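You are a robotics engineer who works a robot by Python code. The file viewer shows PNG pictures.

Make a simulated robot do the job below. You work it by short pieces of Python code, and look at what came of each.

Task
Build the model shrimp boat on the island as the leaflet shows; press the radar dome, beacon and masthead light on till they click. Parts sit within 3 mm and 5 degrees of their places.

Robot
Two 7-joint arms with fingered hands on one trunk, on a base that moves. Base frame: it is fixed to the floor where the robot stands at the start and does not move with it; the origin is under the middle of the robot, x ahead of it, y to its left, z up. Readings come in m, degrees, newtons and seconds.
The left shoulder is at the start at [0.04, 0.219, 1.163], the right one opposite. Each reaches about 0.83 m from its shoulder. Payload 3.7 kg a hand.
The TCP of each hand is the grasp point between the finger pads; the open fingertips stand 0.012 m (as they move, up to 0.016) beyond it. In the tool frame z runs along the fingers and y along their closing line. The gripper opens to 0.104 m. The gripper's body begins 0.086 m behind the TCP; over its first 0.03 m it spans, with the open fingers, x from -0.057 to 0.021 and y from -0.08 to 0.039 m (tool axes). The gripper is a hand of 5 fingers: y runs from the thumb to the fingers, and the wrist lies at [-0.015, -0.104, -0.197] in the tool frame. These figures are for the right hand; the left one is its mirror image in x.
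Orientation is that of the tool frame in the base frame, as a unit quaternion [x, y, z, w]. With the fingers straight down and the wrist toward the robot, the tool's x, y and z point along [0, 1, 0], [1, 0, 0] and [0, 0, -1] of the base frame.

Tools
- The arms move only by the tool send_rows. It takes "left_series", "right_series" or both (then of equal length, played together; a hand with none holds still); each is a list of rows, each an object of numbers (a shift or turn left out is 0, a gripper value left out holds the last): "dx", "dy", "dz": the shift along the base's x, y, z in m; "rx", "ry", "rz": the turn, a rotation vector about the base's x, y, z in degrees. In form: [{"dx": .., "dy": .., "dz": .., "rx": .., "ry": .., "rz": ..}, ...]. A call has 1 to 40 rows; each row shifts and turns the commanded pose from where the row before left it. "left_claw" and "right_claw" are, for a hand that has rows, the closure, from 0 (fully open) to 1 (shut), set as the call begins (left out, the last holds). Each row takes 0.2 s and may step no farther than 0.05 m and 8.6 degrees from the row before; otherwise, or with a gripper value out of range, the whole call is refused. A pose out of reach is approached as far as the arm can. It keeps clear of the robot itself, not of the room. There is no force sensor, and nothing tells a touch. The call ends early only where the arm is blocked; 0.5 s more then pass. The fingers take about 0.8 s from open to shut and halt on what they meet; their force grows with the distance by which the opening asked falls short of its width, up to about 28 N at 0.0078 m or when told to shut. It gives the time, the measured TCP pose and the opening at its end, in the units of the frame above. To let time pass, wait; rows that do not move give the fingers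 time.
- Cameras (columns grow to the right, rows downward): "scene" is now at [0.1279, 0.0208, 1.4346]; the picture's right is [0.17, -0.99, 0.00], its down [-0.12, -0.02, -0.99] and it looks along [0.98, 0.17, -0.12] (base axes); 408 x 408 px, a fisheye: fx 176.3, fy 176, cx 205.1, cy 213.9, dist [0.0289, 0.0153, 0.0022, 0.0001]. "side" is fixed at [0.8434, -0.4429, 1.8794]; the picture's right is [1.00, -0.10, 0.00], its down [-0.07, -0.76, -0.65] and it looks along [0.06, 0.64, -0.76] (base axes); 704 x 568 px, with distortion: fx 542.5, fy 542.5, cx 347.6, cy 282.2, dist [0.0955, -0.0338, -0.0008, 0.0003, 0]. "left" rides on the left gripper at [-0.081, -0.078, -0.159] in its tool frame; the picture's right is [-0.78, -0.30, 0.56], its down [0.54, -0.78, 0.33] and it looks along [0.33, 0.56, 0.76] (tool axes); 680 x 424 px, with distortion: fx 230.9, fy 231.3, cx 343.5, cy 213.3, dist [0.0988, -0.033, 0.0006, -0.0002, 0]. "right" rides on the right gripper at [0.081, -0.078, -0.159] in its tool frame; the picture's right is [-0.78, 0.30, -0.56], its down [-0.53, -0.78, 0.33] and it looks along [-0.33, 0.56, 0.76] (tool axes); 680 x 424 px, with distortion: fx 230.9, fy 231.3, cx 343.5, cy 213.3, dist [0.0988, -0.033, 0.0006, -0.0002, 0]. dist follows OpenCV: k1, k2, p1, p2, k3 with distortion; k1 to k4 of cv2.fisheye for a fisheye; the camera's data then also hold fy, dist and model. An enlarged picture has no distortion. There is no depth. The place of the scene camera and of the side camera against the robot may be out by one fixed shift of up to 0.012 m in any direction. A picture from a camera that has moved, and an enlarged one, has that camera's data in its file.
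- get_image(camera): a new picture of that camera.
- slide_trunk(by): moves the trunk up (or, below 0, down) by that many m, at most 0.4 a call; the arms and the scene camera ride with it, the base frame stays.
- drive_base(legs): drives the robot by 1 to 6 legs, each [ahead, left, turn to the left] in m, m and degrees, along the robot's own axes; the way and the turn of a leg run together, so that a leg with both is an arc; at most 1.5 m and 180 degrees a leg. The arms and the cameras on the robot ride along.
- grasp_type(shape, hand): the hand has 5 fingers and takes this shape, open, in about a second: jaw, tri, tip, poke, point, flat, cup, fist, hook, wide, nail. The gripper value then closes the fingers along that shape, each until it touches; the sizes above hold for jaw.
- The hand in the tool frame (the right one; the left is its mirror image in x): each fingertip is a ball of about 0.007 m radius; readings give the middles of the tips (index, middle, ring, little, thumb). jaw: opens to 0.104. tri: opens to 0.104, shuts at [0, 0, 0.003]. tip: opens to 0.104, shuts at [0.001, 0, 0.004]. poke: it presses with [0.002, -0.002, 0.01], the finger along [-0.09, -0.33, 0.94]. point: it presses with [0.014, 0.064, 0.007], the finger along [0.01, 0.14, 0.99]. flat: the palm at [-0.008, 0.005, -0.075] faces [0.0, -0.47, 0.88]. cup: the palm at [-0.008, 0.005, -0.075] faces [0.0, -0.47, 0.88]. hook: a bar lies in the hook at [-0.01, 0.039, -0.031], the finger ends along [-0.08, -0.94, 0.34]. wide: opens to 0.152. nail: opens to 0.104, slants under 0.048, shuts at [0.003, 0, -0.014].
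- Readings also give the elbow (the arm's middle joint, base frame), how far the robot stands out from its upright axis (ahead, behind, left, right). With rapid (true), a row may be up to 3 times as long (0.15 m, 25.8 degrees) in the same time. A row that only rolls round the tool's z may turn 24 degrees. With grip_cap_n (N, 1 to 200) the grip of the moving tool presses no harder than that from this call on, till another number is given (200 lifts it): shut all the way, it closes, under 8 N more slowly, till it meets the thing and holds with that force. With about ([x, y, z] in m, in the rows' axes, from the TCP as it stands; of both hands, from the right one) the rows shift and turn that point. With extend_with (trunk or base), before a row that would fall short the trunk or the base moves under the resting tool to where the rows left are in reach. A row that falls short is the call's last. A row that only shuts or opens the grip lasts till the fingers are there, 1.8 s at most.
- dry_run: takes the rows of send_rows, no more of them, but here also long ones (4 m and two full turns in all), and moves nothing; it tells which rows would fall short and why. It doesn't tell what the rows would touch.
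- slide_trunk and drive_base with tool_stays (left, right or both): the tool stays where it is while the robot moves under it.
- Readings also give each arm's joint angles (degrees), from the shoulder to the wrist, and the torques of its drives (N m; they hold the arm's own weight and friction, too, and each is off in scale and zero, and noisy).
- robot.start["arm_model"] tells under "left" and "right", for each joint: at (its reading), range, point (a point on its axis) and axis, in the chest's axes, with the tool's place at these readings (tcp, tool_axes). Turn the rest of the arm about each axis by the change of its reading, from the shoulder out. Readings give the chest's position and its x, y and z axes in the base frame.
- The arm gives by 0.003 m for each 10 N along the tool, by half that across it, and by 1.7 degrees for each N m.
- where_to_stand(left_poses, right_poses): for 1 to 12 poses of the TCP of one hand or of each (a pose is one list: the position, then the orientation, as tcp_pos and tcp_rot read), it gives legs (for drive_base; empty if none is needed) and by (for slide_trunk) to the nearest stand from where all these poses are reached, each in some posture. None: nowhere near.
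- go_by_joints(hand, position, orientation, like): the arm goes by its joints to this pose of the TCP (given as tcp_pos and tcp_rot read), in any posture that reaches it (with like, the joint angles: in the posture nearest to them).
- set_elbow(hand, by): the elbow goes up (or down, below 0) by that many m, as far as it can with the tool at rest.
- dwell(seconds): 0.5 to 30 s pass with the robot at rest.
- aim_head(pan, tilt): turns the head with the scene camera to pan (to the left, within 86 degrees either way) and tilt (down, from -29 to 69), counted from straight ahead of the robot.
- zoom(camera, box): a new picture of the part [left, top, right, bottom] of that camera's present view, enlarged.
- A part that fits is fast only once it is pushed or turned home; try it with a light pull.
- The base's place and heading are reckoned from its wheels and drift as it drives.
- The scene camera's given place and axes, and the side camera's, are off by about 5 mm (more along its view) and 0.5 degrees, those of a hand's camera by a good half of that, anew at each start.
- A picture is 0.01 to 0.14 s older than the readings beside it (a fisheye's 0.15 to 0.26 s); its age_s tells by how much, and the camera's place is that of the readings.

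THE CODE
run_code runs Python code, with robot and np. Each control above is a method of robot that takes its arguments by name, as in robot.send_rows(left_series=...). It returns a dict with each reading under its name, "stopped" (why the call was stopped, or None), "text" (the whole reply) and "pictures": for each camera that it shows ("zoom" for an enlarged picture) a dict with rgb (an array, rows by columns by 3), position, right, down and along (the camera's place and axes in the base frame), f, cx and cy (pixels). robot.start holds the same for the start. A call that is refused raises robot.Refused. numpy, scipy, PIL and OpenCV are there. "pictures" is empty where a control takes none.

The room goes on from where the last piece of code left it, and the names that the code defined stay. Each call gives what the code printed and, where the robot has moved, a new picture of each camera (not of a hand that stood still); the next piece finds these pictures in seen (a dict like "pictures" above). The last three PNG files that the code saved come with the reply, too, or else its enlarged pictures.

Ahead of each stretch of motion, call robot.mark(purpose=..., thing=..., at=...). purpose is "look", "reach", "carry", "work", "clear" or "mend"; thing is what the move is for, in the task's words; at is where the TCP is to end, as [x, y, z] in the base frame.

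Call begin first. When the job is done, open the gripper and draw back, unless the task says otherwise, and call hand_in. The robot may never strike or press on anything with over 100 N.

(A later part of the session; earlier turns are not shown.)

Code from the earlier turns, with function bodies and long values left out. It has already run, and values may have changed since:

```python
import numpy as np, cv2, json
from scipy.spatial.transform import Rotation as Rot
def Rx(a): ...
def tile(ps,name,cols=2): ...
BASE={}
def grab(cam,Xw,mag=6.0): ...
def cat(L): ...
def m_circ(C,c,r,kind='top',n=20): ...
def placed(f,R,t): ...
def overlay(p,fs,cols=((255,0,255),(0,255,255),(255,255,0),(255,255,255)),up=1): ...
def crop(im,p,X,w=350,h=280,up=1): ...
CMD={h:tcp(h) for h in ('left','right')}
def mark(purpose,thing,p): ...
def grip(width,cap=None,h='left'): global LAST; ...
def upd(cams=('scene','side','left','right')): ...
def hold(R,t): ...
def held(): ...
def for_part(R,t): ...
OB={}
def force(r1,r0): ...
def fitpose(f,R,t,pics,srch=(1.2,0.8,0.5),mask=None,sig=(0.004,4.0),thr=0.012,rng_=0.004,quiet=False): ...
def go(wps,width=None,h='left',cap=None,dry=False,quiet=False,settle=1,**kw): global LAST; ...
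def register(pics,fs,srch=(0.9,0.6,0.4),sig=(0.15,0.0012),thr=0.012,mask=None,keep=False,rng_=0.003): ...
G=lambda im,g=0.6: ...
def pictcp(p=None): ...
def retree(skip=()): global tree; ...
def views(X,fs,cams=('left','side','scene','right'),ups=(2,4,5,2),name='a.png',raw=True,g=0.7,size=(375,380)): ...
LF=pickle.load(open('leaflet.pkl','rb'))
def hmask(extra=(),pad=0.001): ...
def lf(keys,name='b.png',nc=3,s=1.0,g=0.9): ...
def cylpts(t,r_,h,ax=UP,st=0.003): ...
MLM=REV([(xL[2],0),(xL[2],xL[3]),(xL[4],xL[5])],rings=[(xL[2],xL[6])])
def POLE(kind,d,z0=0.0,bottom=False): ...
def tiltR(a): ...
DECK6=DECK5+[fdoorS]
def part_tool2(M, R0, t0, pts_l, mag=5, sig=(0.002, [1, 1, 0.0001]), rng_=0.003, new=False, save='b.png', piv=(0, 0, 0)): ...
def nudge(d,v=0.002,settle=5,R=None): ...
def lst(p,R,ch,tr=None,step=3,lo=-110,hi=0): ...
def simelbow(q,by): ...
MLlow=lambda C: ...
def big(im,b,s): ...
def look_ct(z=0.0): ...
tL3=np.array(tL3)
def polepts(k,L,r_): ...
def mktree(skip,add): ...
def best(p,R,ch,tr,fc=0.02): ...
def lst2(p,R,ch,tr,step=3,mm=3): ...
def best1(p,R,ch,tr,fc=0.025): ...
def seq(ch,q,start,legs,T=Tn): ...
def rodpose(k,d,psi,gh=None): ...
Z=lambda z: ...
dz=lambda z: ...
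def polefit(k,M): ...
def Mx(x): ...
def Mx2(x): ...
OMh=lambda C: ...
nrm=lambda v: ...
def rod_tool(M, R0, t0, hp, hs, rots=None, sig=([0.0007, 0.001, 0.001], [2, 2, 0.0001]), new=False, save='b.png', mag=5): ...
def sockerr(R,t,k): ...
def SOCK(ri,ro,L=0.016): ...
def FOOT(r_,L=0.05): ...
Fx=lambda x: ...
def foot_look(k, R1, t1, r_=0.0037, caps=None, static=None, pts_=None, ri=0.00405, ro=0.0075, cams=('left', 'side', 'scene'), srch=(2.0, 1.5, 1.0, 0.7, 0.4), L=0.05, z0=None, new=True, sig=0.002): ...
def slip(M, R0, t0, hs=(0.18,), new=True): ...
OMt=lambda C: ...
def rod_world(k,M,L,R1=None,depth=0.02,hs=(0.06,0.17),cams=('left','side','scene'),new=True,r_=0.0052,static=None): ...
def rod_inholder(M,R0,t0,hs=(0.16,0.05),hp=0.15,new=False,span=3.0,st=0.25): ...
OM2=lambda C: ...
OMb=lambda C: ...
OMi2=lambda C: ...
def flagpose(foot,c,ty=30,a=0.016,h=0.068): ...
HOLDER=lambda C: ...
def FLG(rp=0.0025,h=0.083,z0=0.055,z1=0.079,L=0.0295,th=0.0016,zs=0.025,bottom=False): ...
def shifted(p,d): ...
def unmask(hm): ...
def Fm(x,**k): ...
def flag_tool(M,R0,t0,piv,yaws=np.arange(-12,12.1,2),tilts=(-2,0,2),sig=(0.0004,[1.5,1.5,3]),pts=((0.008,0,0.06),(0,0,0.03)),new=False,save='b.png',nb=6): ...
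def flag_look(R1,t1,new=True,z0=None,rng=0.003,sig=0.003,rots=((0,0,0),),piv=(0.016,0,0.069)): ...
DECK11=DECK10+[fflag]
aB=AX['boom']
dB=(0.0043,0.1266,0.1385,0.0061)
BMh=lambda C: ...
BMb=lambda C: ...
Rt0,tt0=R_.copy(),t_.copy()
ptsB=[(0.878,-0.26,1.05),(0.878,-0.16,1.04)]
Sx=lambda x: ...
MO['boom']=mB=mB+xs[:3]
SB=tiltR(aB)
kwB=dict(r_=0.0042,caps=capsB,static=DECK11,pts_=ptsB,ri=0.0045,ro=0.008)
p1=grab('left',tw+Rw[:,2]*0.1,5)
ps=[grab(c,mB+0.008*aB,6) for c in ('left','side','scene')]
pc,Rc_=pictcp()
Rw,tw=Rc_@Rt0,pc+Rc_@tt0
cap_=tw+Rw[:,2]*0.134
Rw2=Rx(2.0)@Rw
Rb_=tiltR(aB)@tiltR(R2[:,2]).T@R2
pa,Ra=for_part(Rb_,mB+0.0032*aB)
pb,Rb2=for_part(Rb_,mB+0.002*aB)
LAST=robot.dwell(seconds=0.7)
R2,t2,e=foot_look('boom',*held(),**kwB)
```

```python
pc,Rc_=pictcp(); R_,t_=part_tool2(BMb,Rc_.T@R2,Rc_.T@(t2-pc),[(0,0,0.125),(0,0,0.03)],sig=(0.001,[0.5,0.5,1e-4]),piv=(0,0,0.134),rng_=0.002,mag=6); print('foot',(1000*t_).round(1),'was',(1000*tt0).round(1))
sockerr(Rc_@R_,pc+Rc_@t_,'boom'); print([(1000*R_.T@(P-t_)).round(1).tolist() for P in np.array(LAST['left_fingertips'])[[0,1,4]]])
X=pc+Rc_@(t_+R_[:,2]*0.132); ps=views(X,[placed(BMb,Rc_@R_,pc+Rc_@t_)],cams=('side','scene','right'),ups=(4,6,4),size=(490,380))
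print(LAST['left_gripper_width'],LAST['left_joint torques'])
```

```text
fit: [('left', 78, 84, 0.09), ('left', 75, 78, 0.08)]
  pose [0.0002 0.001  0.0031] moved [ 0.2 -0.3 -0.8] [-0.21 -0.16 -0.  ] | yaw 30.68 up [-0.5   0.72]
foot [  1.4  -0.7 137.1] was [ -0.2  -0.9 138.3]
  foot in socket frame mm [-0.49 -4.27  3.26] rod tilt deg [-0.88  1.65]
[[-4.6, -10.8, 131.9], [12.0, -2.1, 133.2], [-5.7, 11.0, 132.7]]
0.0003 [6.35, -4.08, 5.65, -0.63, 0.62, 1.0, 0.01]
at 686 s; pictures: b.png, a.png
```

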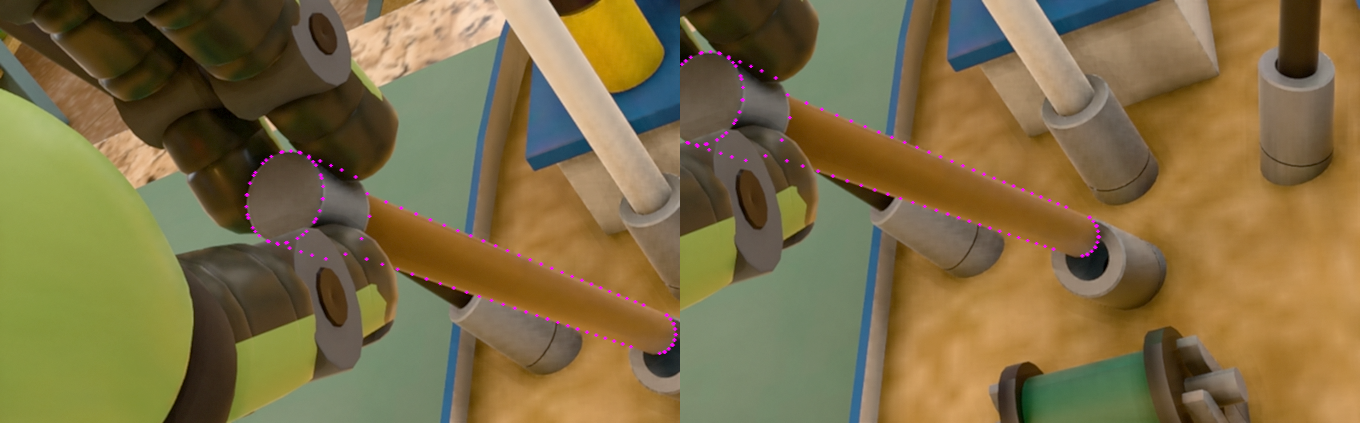

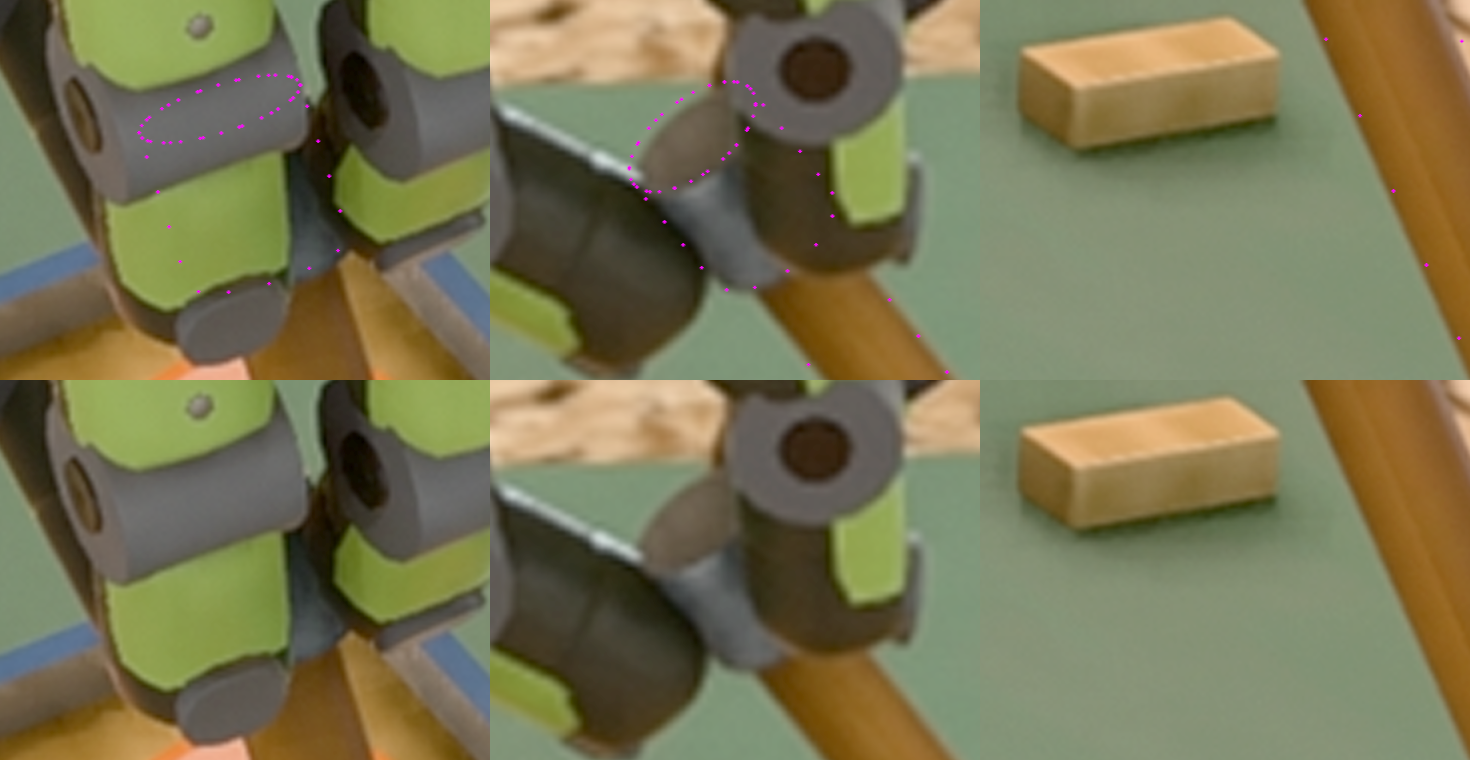

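```python
t2=t2+0.0003*aB; hold(R2,t2); Rb_=tiltR(nrm(aB+0.4*R2[:,2]))@tiltR(R2[:,2]).T@R2
pa,Ra=for_part(Rb_,mB+0.0026*aB); pb,Rb2=for_part(Rb_,mB+0.0016*aB)
go([(pa,Ra,0.002),(pb,Rb2,0.001)],w=1.0,settle=1); LAST=robot.dwell(seconds=0.5); print(LAST['left_fingertips'],LAST['left_gripper_width'])
R2,t2,e=foot_look('boom',*held(),**kwB)
```

```text
t 687.3 stopped None | tcp [ 0.8791 -0.1645  1.1628] err mm [-0.   0.5 -1.1] deg [-0.02  0.19  0.21] | w 0.0003 | q [104, 86, -97, 108, 138, -37, -42] elbow [0.697 0.257 1.235] chest z 1.2203
[[-0.0092, 0.0079, 0.0054], [0.0095, 0.0089, 0.0039], [0.0252, -0.0063, -0.0608], [0.0368, -0.0069, -0.0652], [0.001, -0.0114, 0.0043]] 0.0003
  reg ('left', 243) inl 1216/1425 things seemed off by [-0.5  1.3 -0.9] rot [-0.18  0.03  0.09]
  reg ('scene', 243) inl 2361/2786 things seemed off by [-0.2  1.   0.4] rot [-0.   -0.04  0.17]
  fit: [('left_', 47, 64, 0.22), ('side_', 43, 51, 0.06), ('scene_', 65, 69, 0.31)]
  socket offsets [[0.02, 0.04], [-0.2, -0.36], [0.11, -0.02]]
  foot in socket frame mm [ 1.23 -0.94 -1.4 ] rod tilt deg [-0.25  0.98]
at 688 s; pictures: scene, side, a.png
```

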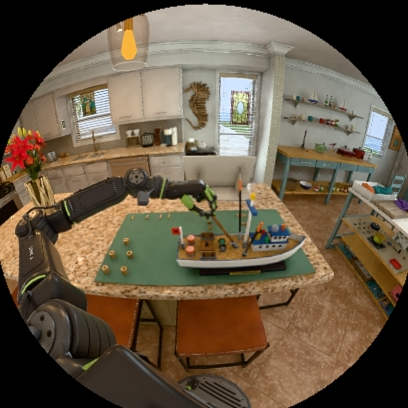

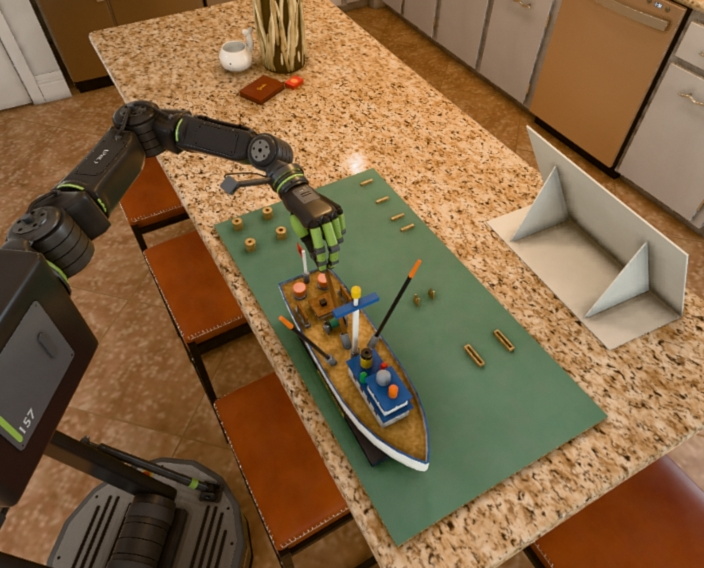

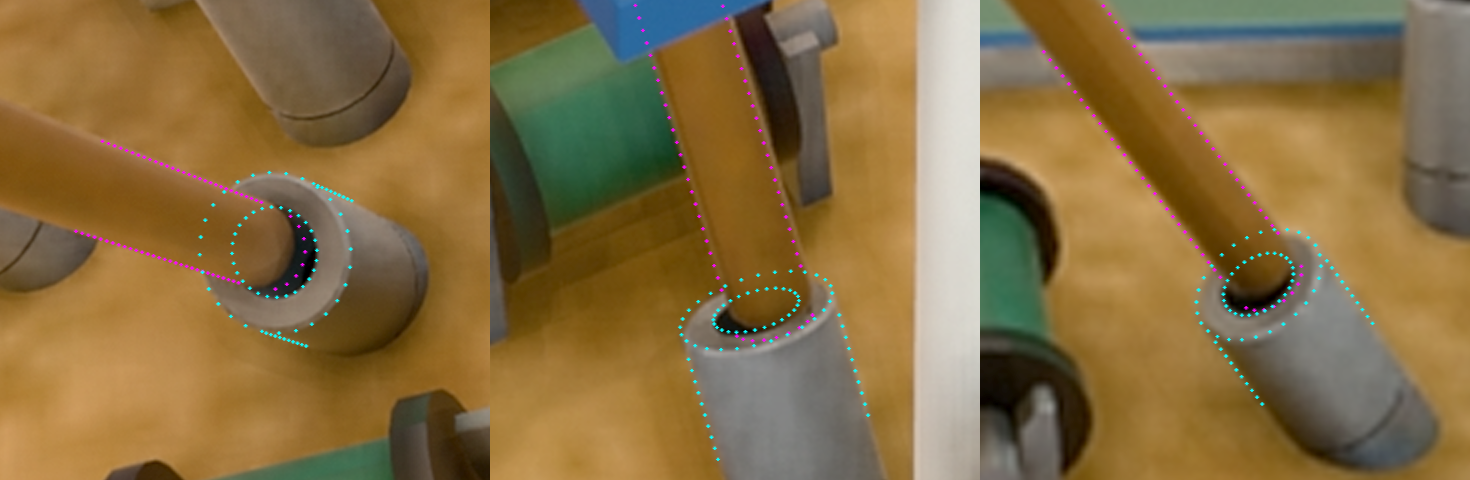

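```python
hold(R2,mB+SB@np.array([e[0],e[1],0.001])); nudge(SB@np.array([-0.0011,0.0009,-0.0002]),v=0.001,settle=1); LAST=robot.dwell(seconds=0.5); print(LAST['left_fingertips'],LAST['left_gripper_width'])
R2,t2,e=foot_look('boom',*held(),z0=0.003,**kwB)
```

```text
t 688.7 stopped None | tcp [ 0.8763 -0.1646  1.1627] err mm [-1.8 -0.2 -0.6] deg [0.08 0.04 0.14] | w 0.0003 | q [104, 87, -97, 108, 138, -37, -42] elbow [0.7   0.257 1.237] chest z 1.2203
[[-0.0092, 0.0079, 0.0054], [0.0095, 0.0089, 0.0039], [0.0252, -0.0063, -0.0608], [0.0368, -0.0069, -0.0652], [0.001, -0.0114, 0.0043]] 0.0003
  reg ('left', 244) inl 1239/1469 things seemed off by [-1.2 -0.9  1. ] rot [-0.2   0.04  0.03]
  reg ('scene', 244) inl 2382/2793 things seemed off by [-0.2  0.9  0.3] rot [-0.01 -0.04  0.16]
  fit: [('left_', 51, 60, 0.14), ('side_', 21, 40, 0.36), ('scene_', 57, 60, 0.19)]
  socket offsets [[0.04, 0.03], [0.07, 0.5], [0.54, 0.51]]
  foot in socket frame mm [ 1.2   0.19 -0.31] rod tilt deg [-0.23  0.98]
at 689 s; pictures: scene, side, a.png
```

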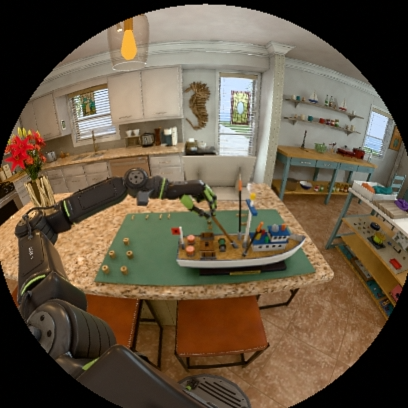

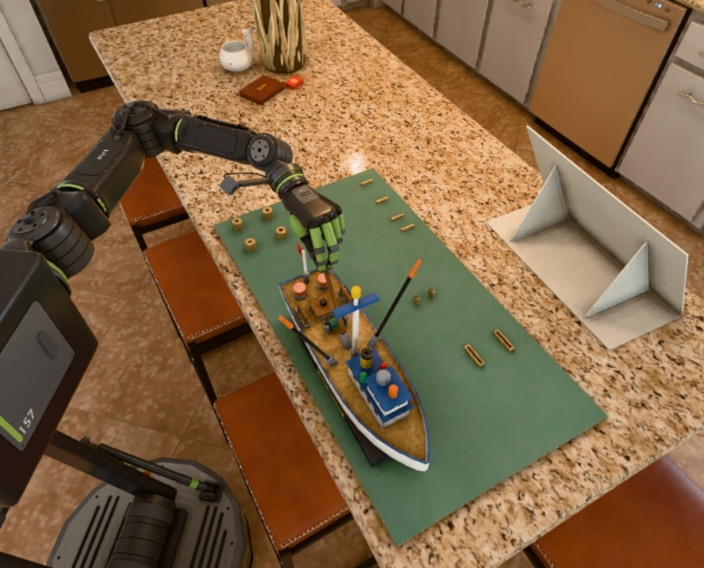

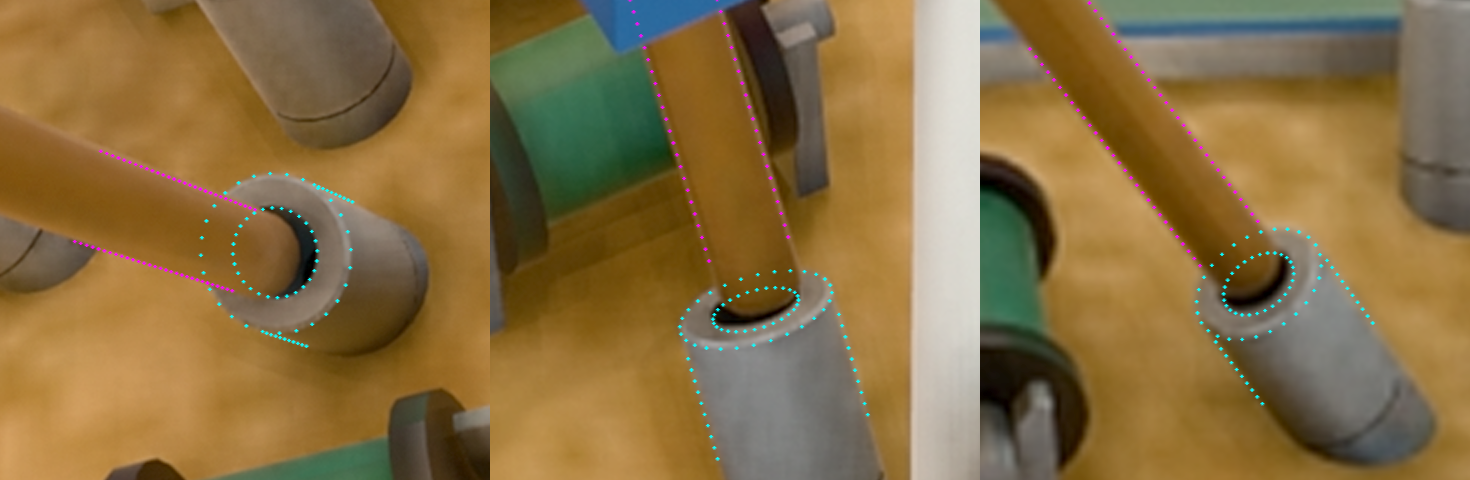

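```python
r_h=LAST; p0,Rh=CMD['left']; upd(); pc,Rc_=pictcp(); R_,t_=part_tool2(BMb,R_,t_,[(0,0,0.125),(0,0,0.03)],sig=(0.0005,[0.5,0.5,1e-4]),piv=(0,0,0.134),rng_=0,mag=6,save=None); Rt0,tt0=R_.copy(),t_.copy(); sockerr(Rc_@R_,pc+Rc_@t_,'boom')
d0=SB@np.array([-0.0008,-0.0001,0]); go([(p0+d0,Rh,0.0005),(p0+d0-0.004*aB,Rh,0.0012)],settle=1); force(LAST,r_h); LAST=robot.dwell(seconds=0.5); print(LAST['left_fingertips'])
BMt=lambda C:cat([m_circ(C,(0,0,dB[1]),dB[3],'front',20),m_circ(C,(0,0,dB[2]),dB[3],'top',30)])
slip(BMt,Rt0,tt0,hs=(0.125,))
R2,t2,e=foot_look('boom',held()[0],mB-0.002*aB,z0=0.005,new=False,**kwB)
```

```text
fit: [('left', 70, 75, 0.08), ('left', 70, 73, 0.09)]
  pose [0.0003 0.0011 0.0033] moved [0.  0.1 0.2] [-0.01  0.04  0.  ] | yaw 30.68 up [-0.54  0.71]
  foot in socket frame mm [-0.41 -1.18  2.96] rod tilt deg [-0.4  0.9]
t 690.9 stopped None | tcp [ 0.8752 -0.1666  1.1583] err mm [-2.  -0.1 -1.6] deg [-0.03  0.15  0.1 ] | w 0.0003 | q [104, 86, -98, 109, 138, -36, -42] elbow [0.697 0.256 1.233] chest z 1.2203
  dtorque [ 0.03 -0.11  0.24  0.31  0.01 -0.03 -0.01] force on hand ~ [ 0.6  0.  -0.4]
[[-0.0092, 0.0079, 0.0054], [0.0095, 0.0089, 0.0039], [0.0252, -0.0063, -0.0608], [0.0368, -0.0069, -0.0652], [0.0005, -0.0105, 0.0047]]
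  slid mm 0.0 score 13.6
  reg ('left', 246) inl 1230/1450 things seemed off by [-1.3 -0.1  0.8] rot [-0.19  0.05  0.01]
  reg ('scene', 246) inl 2390/2776 things seemed off by [-0.2  0.9  0.3] rot [-0.05 -0.05  0.12]
  fit: [('left_', 47, 60, 0.11), ('side_', 43, 49, 0.08), ('scene_', 60, 60, 0.26)]
  socket offsets [[0.03, 0.02], [0.07, 0.51], [0.44, 0.41]]
  foot in socket frame mm [-0.52  0.35 -2.43] rod tilt deg [-0.23  0.98]
at 691 s; pictures: scene, left, side, b.png, a.png
```

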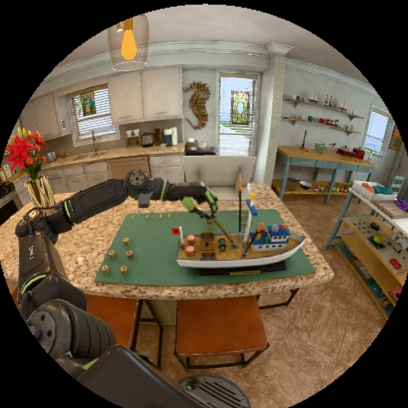

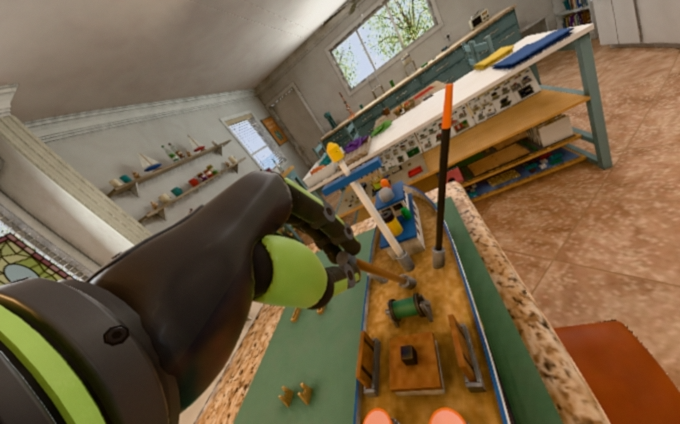

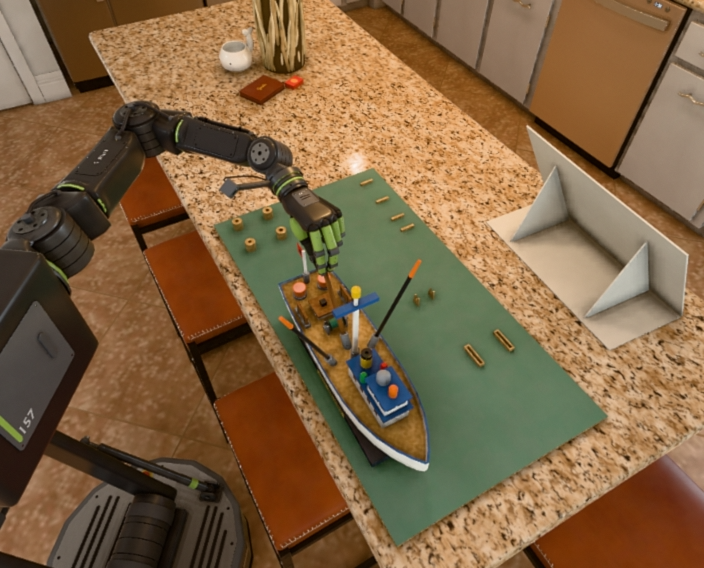

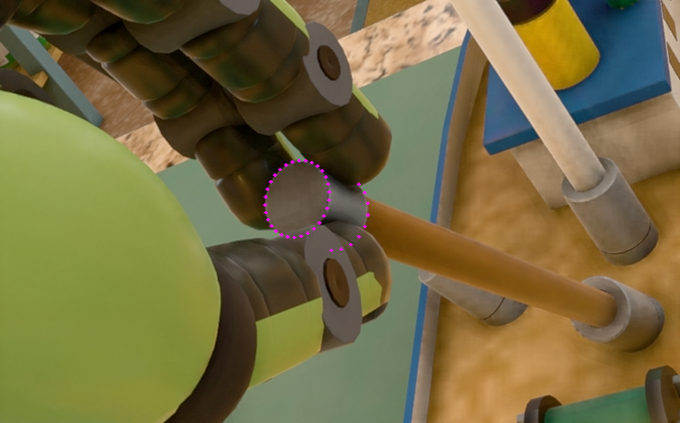

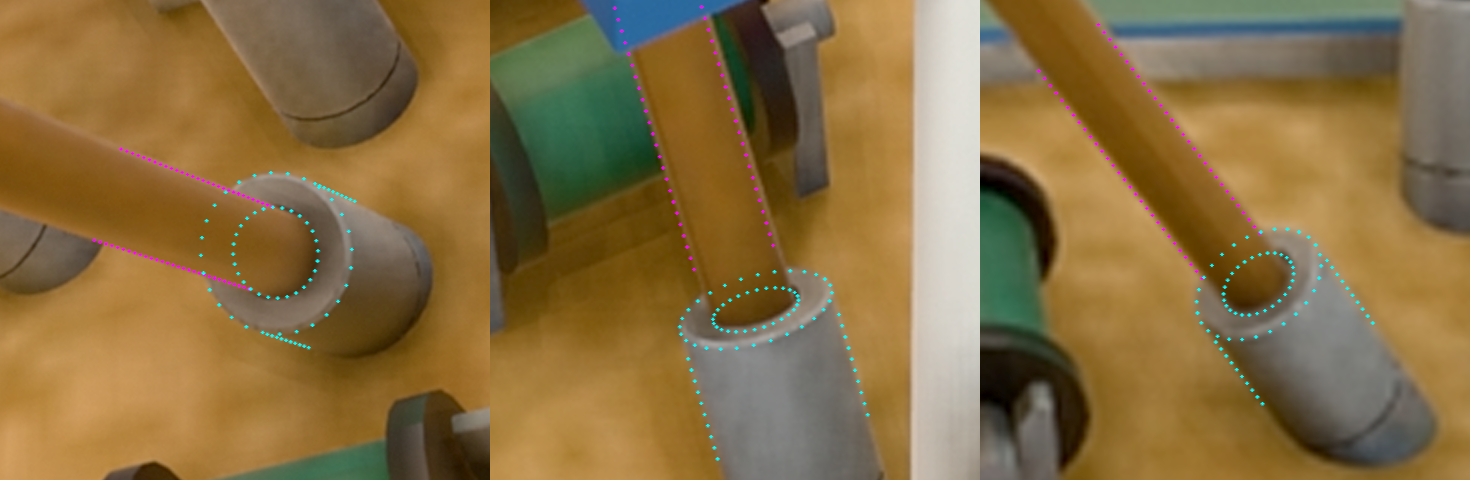

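```python
p0,Rh=CMD['left']; r_h=LAST
go([(p0-0.004*aB+[0.0003,0,0],Rh,0.002),(p0-0.019*aB+[0.0008,0,0],Rh,0.004)],settle=1); force(LAST,r_h); LAST=robot.dwell(seconds=0.5); print(LAST['left_fingertips'])
s_=slip(BMt,Rt0,tt0,hs=(0.125,)); BMi=lambda C:cat([POLE('boom',dB,0.024)(C),BMt(C)]); ptsO=ptsB
RB,tB=rod_world('boom',BMi,0.1385,hs=(0.05,0.12),static=DECK11,r_=0.0058,new=False)
```

```text
t 693.3 stopped None | tcp [ 0.8747 -0.1768  1.1421] err mm [-3.3 -0.1 -1.7] deg [-0.25  0.05  0.14] | w 0.0017 | q [101, 85, -98, 109, 139, -33, -44] elbow [0.703 0.254 1.235] chest z 1.2203
  dtorque [-0.72 -0.1  -0.82  0.26 -0.13 -0.13 -0.07] force on hand ~ [0.3 0.3 1.7]
[[-0.0092, 0.0079, 0.0054], [0.0095, 0.0089, 0.0039], [0.0252, -0.0063, -0.0608], [0.0368, -0.0069, -0.0652], [0.0007, -0.0117, 0.0035]]
  slid mm 0.25 score 20.9
  reg ('left', 247) inl 948/1129 things seemed off by [-1.6  0.1  0.5] rot [-0.21  0.03  0.06]
  reg ('scene', 247) inl 1525/1795 things seemed off by [-0.   1.   0.2] rot [-0.1  -0.04  0.11]
  fit: [('left', 59, 71, 0.17), ('left', 57, 71, 0.18), ('side', 35, 41, 0.11), ('side', 34, 42, 0.15), ('scene', 73, 75, 0.22), ('scene', 71, 75, 0.21)]
  pose [ 0.8777 -0.2466  1.0379] moved [-0.3  0.  -0.3] [ 0.29  0.32 -0.  ] | yaw -0.09 up [ 0.15 31.12]
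  foot in socket frame mm [ -0.22   0.06 -20.21] rod tilt deg [-0.16  0.71]
at 694 s; pictures: scene, left, side, b.png, a.png
```

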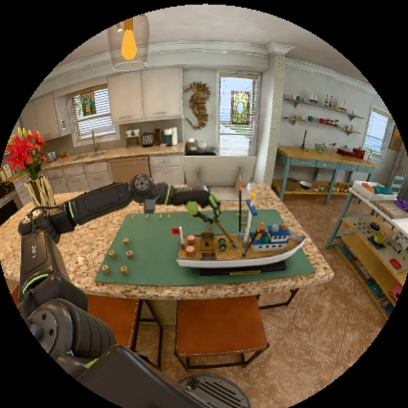

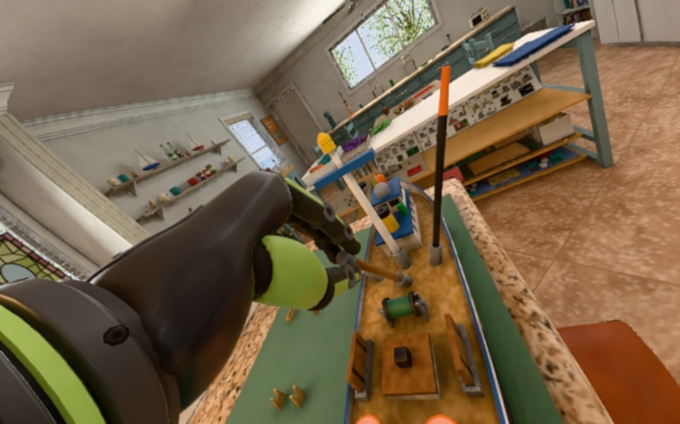

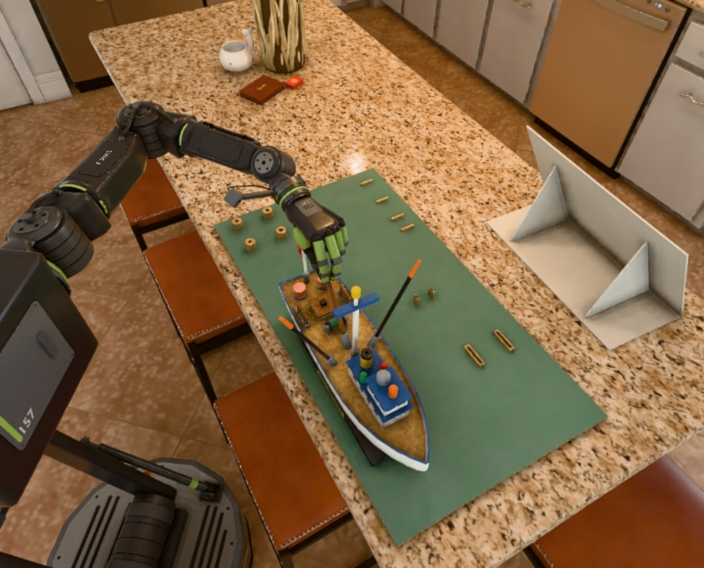

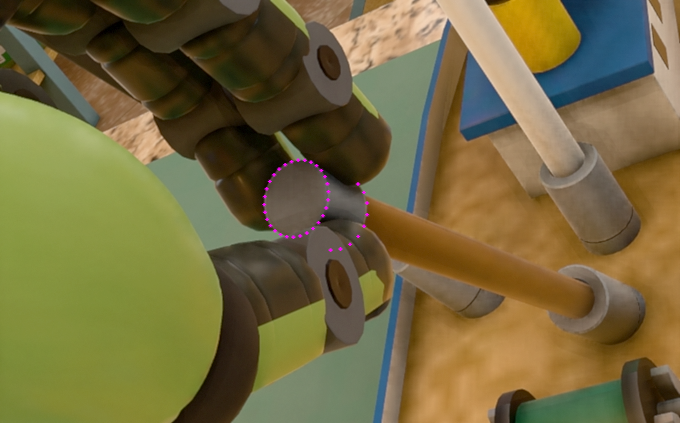

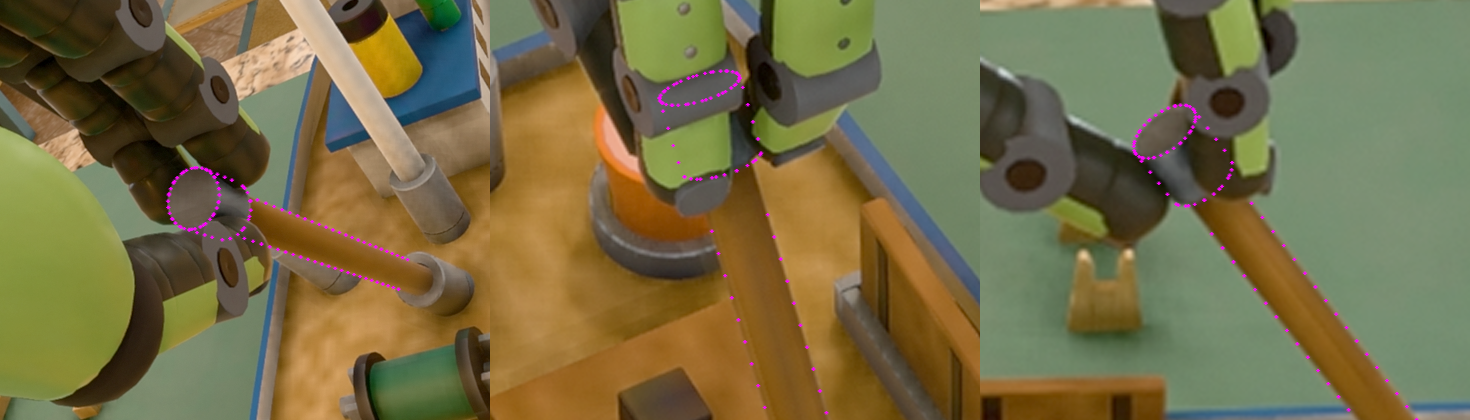

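```python
p0,R0=CMD['left']; pOut=p0+0.05*aB+[0,0.004,0]; mark('clear','boom',pOut); grip(0.032)
go([(p0+0.02*aB+[0,0.002,-0.001],R0,0.012),(pOut,R0,0.02)],settle=1); LAST=robot.dwell(seconds=0.5)
RB,tB=rod_world('boom',BMi,0.1385,hs=(0.05,0.12),static=DECK11,r_=0.0058)
```

```text
t 695.2 stopped None | tcp [ 0.8753 -0.1766  1.1422] err mm [-2.6  0.  -1.6] deg [0.08 0.07 0.25] | w 0.0305 | q [101, 85, -98, 109, 139, -33, -44] elbow [0.704 0.249 1.235] chest z 1.2203
tips [[-0.0078, 0.0227, 0.004], [0.009, 0.0225, 0.0035], [0.0254, -0.0065, -0.0559], [0.0357, -0.0076, -0.0614], [0.0005, -0.0242, 0.0029]]
t 696.5 stopped None | tcp [ 0.8759 -0.1463  1.1846] err mm [-2.3 -0.3 -1.6] deg [-0.14 -0.03  0.28] | w 0.0304 | q [105, 89, -94, 108, 138, -42, -40] elbow [0.687 0.267 1.234] chest z 1.2203
  reg ('left', 248) inl 1085/1289 things seemed off by [-0.4 -0.5  0.7] rot [-0.13  0.02  0.03]
  reg ('scene', 248) inl 1529/1789 things seemed off by [0.1 1.  0.2] rot [-0.1  -0.03  0.12]
  fit: [('left', 98, 109, 0.1), ('left', 104, 110, 0.09), ('side', 102, 107, 0.11), ('side', 101, 105, 0.09), ('scene', 111, 115, 0.14), ('scene', 112, 115, 0.13)]
  pose [ 0.8778 -0.2466  1.0383] moved [-0.1  0.   0.1] [-0.16 -0.14  0.  ] | yaw -0.10 up [ 0.2  31.91]
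  foot in socket frame mm [ -0.1   -0.34 -19.89] rod tilt deg [-0.11  1.66]
at 697 s; pictures: scene, left, side, a.png
```

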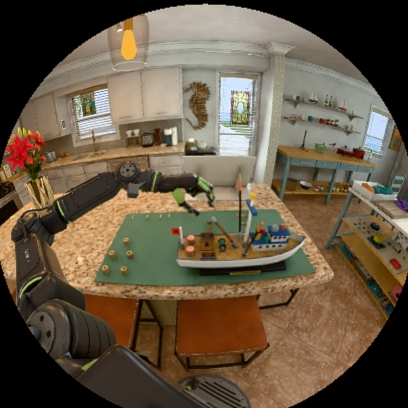

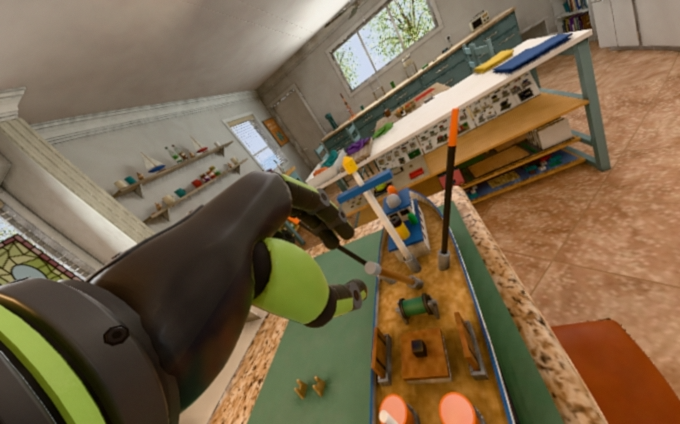

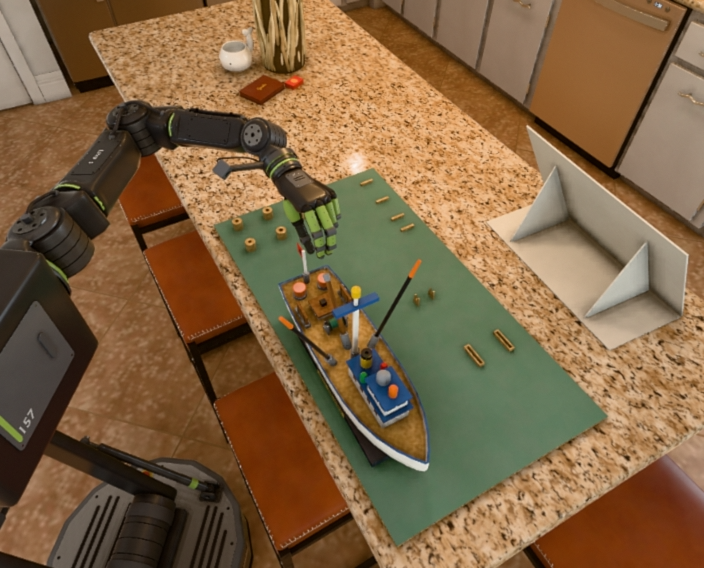

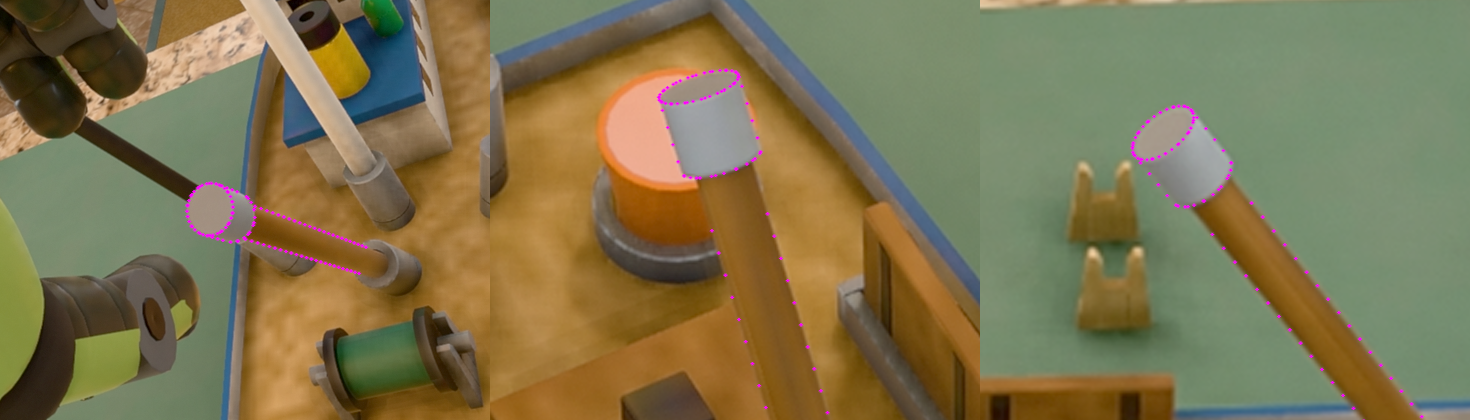

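```python
OB['boom']=np.vstack([cylpts(tB,0.0043,0.1385,RB[:,2]),cylpts(tB+0.1266*RB[:,2],0.0061,0.012,RB[:,2])]); fboom=placed(POLE('boom',dB,0.024),RB,tB); retree()
fl=[k for k,v in globals().items() if callable(v) and getattr(v,'__qualname__','').startswith('placed.')]; print(fl)
print(list(LF.keys()))
pa=grab('scene',np.array([0.878,-0.26,1.09]),3.0); pb=grab('side',np.array([0.878,-0.27,1.08]),2.6); pr=grab('right',np.array([0.878,-0.27,1.08]),3.0)
tile([G(overlay(pa,[],up=2),0.8),G(overlay(pb,[]),0.8)],'a.png',2); tile([G(overlay(pr,[],up=2),0.8)],'c.png',1)
lf([(2,3),(2,4)] if ('right',2,4) in LF else [(2,3)],s=1.1)
```

```text
['fd', 'fr', 'fdh', 'fro', 'ffun', 'fred', 'fWR', 'fCT', 'fG', 'fMH', 'fgreen', 'fWH', 'fW2', 'fwh', 'f_', 'fwr', 'fD', 'fseat', 'fB', 'fdome', 'fH', 'fbeacon', 'fwinch', 'fhatch', 'fdoorP', 'fbasP', 'fbasS', 'fdoorS', 'fmast', 'fct', 'fmast2', 'fport', 'fstbd', 'fflag', 'fboom']
[('scene', 0, 0), ('right', 0, 0), ('scene', 0, 1), ('right', 0, 1), ('scene', 0, 2), ('right', 0, 2), ('scene', 0, 3), ('right', 0, 3), ('scene', 0, 4), ('right', 0, 4), ('scene', 1, 0), ('right', 1, 0), ('scene', 1, 1), ('right', 1, 1), ('scene', 1, 2), ('right', 1, 2), ('scene', 1, 3), ('right', 1, 3), ('scene', 1, 4), ('right', 1, 4), ('scene', 2, 0), ('right', 2, 0), ('scene', 2, 1), ('right', 2, 1), ('scene', 2, 2), ('right', 2, 2), ('scene', 2, 3), ('right', 2, 3), ('scene', 2, 4), ('right', 2, 4)]
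at 697 s; pictures: a.png, c.png
```

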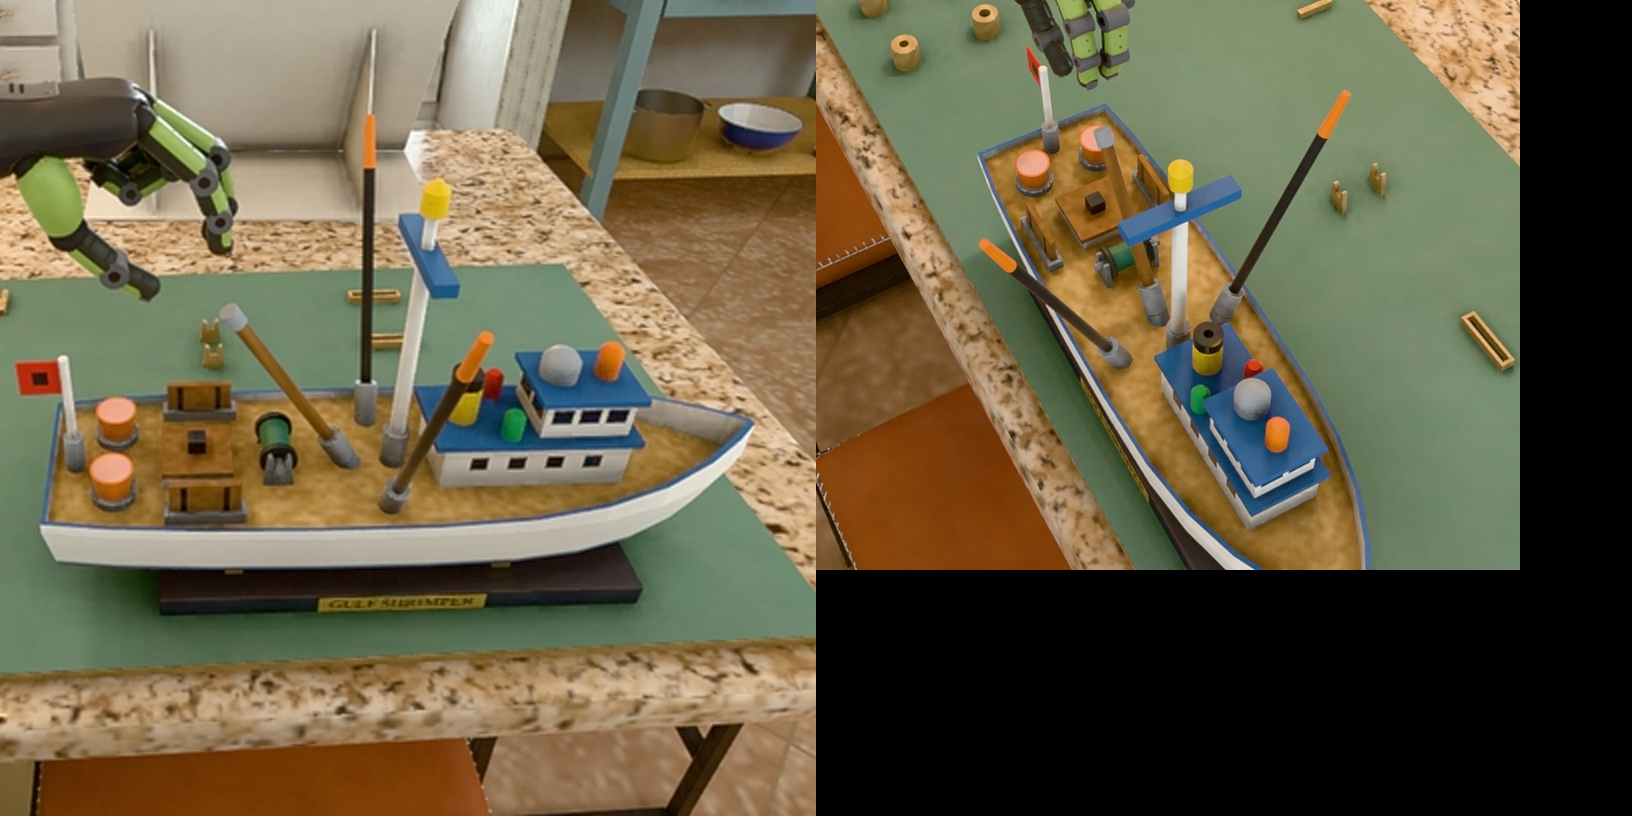

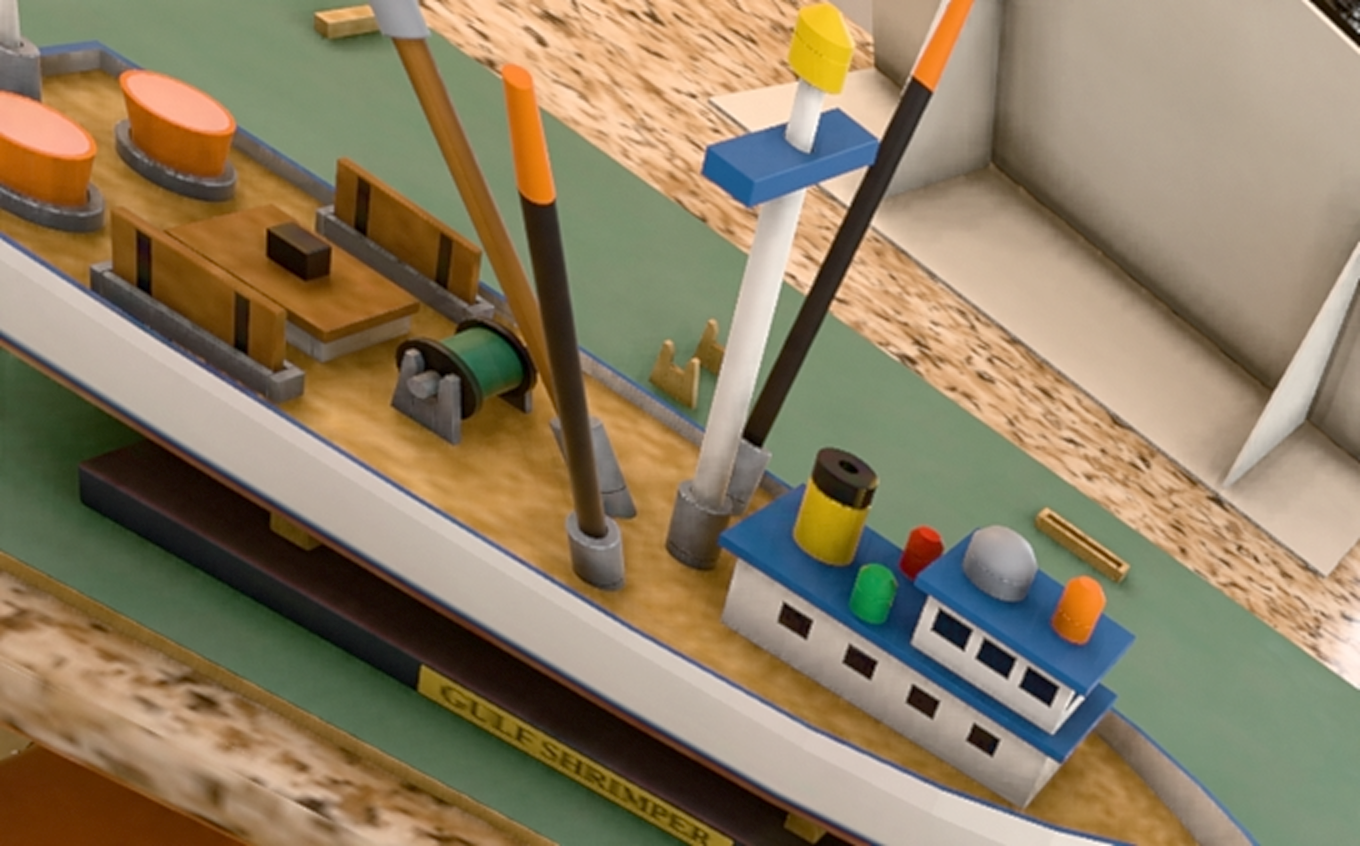

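```python
hm=hmask(); ptsAll=[(0.878,-0.33,1.07),(0.878,-0.26,1.05),(0.878,-0.15,1.04)]
for c in ('left','scene','right'): register([grab(c,np.array(P),3 if c=='left' else 6) for P in ptsAll],DECK6,mask=hm,rng_=0.006 if c=='right' else 0.003,sig=(0.5,0.004) if c=='right' else (0.15,0.0012))
fml=placed(MLM,np.eye(3),tL3)
for name in ['fdh','fro','ffun','fred','fgreen','fwh','fwr','fdome','fbeacon','fwinch','fhatch','fdoorP','fdoorS','fbasP','fbasS','fmast','fct','fml','fport','fstbd','fflag','fboom']:
    f=globals()[name]; X=f(np.array([0.5,-0.2,1.5]))[0].mean(0); M=placed(f,np.eye(3),-X)
    cams=('left','side','scene','right'); ps=[grab(c,X,(4 if c=='left' else 6)) for c in cams]
    round_=name in('ffun','fred','fgreen','fdome','fbeacon','fbasP','fbasS','fmast','fml')
    R,t=fitpose(M,np.eye(3),X,ps,mask=hm,sig=(0.001,[1,1,1e-4 if round_ else 1]),rng_=0,quiet=True,srch=(0.9,0.6,0.4))
    print('%-8s'%name,X.round(4),'moved mm',(1000*(t-X)).round(1),'deg',np.degrees(Rot.from_matrix(R).as_rotvec()).round(1))
lf([(2,3),(2,4)],s=1.0)
```

```text
reg ('left', 248) inl 1177/1424 things seemed off by [-0.4 -0.5  0.7] rot [-0.19  0.06  0.01]
  reg ('scene', 248) inl 1453/1687 things seemed off by [-0.1  1.1  0.4] rot [-0.04  0.08  0.03]
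  reg ('right', 248) inl 1170/1530 things seemed off by [-1.9  0.4  0.7] rot [0.33 0.46 0.15]
fdh      [ 0.8771 -0.3676  1.0433] moved mm [0.  0.2 0.1] deg [-0.   1.3  0. ]
fro      [ 0.8778 -0.3658  1.0594] moved mm [-0.2 -0.  -0. ] deg [ 0.  -0.3  0. ]
ffun     [ 0.8776 -0.3241  1.08  ] moved mm [-0.1  0.1  1.3] deg [-0.   0.6 -0. ]
fred     [ 0.8976 -0.3494  1.0697] moved mm [ 0.1 -0.1  0.6] deg [ 0.  -1.9  0. ]
fgreen   [ 0.8582 -0.3492  1.0697] moved mm [-0.6 -0.2  1. ] deg [-0.5  0.   0. ]
fwh      [ 0.8772 -0.3942  1.0754] moved mm [ 0.  -0.1  0.5] deg [-0.3  1.5  0.3]
fwr      [ 0.8771 -0.3938  1.0892] moved mm [ 0.2 -0.5  0.1] deg [0.3 0.4 0.3]
fdome    [ 0.8767 -0.3792  1.0992] moved mm [0.  0.1 0.1] deg [-0.3  0.7 -0. ]
fbeacon  [ 0.8765 -0.409   1.1012] moved mm [ 0.1  0.2 -0.1] deg [-1.3  0.5 -0. ]
fwinch   [ 0.8781 -0.208   1.041 ] moved mm [-0.1  0.   0.2] deg [ 0.  -0.2  0.1]
fhatch   [ 0.8783 -0.1572  1.035 ] moved mm [-0.1 -0.1 -0. ] deg [0.2 0.5 0.2]
fdoorP   [ 0.9249 -0.161   1.0468] moved mm [-0.1  0.4 -0.2] deg [-0.3  0.7 -0.2]
fdoorS   [ 0.8322 -0.1605  1.0468] moved mm [-0.   0.2 -0.1] deg [ 0.   0.8 -0.4]
fbasP    [ 0.9044 -0.1051  1.0446] moved mm [ 0.6 -0.3  0.8] deg [-0.1  0.3 -0. ]
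fbasS    [ 0.8511 -0.1047  1.0452] moved mm [-0.   0.4  0.2] deg [-0.3  0.7  0. ]
fmast    [ 0.8776 -0.2852  1.1523] moved mm [-0.1  0.1 -0.4] deg [-0.2 -0.  -0. ]
fct      [ 0.8777 -0.2854  1.1817] moved mm [-0.2  0.1  0.1] deg [-0.  -0.2  0.1]
fml      [ 0.8769 -0.285   1.2153] moved mm [-0.1  0.1 -0.3] deg [ 3.2 -1.3 -0. ]
fport    [ 0.9725 -0.2766  1.1504] moved mm [0.5 0.9 0.2] deg [-0.5  0.4  0.2]
fstbd    [ 0.7834 -0.2735  1.1507] moved mm [-0.2 -0.5 -0.9] deg [ 0.3 -0.2  0.1]
fflag    [ 0.8789 -0.0662  1.0953] moved mm [-0.1 -0.1 -0.4] deg [0.2 0.2 0.3]
fboom    [ 0.8781 -0.1971  1.1122] moved mm [-0.1  0.  -0. ] deg [ 0.1  0.  -0. ]
at 697 s; pictures: b.png
```

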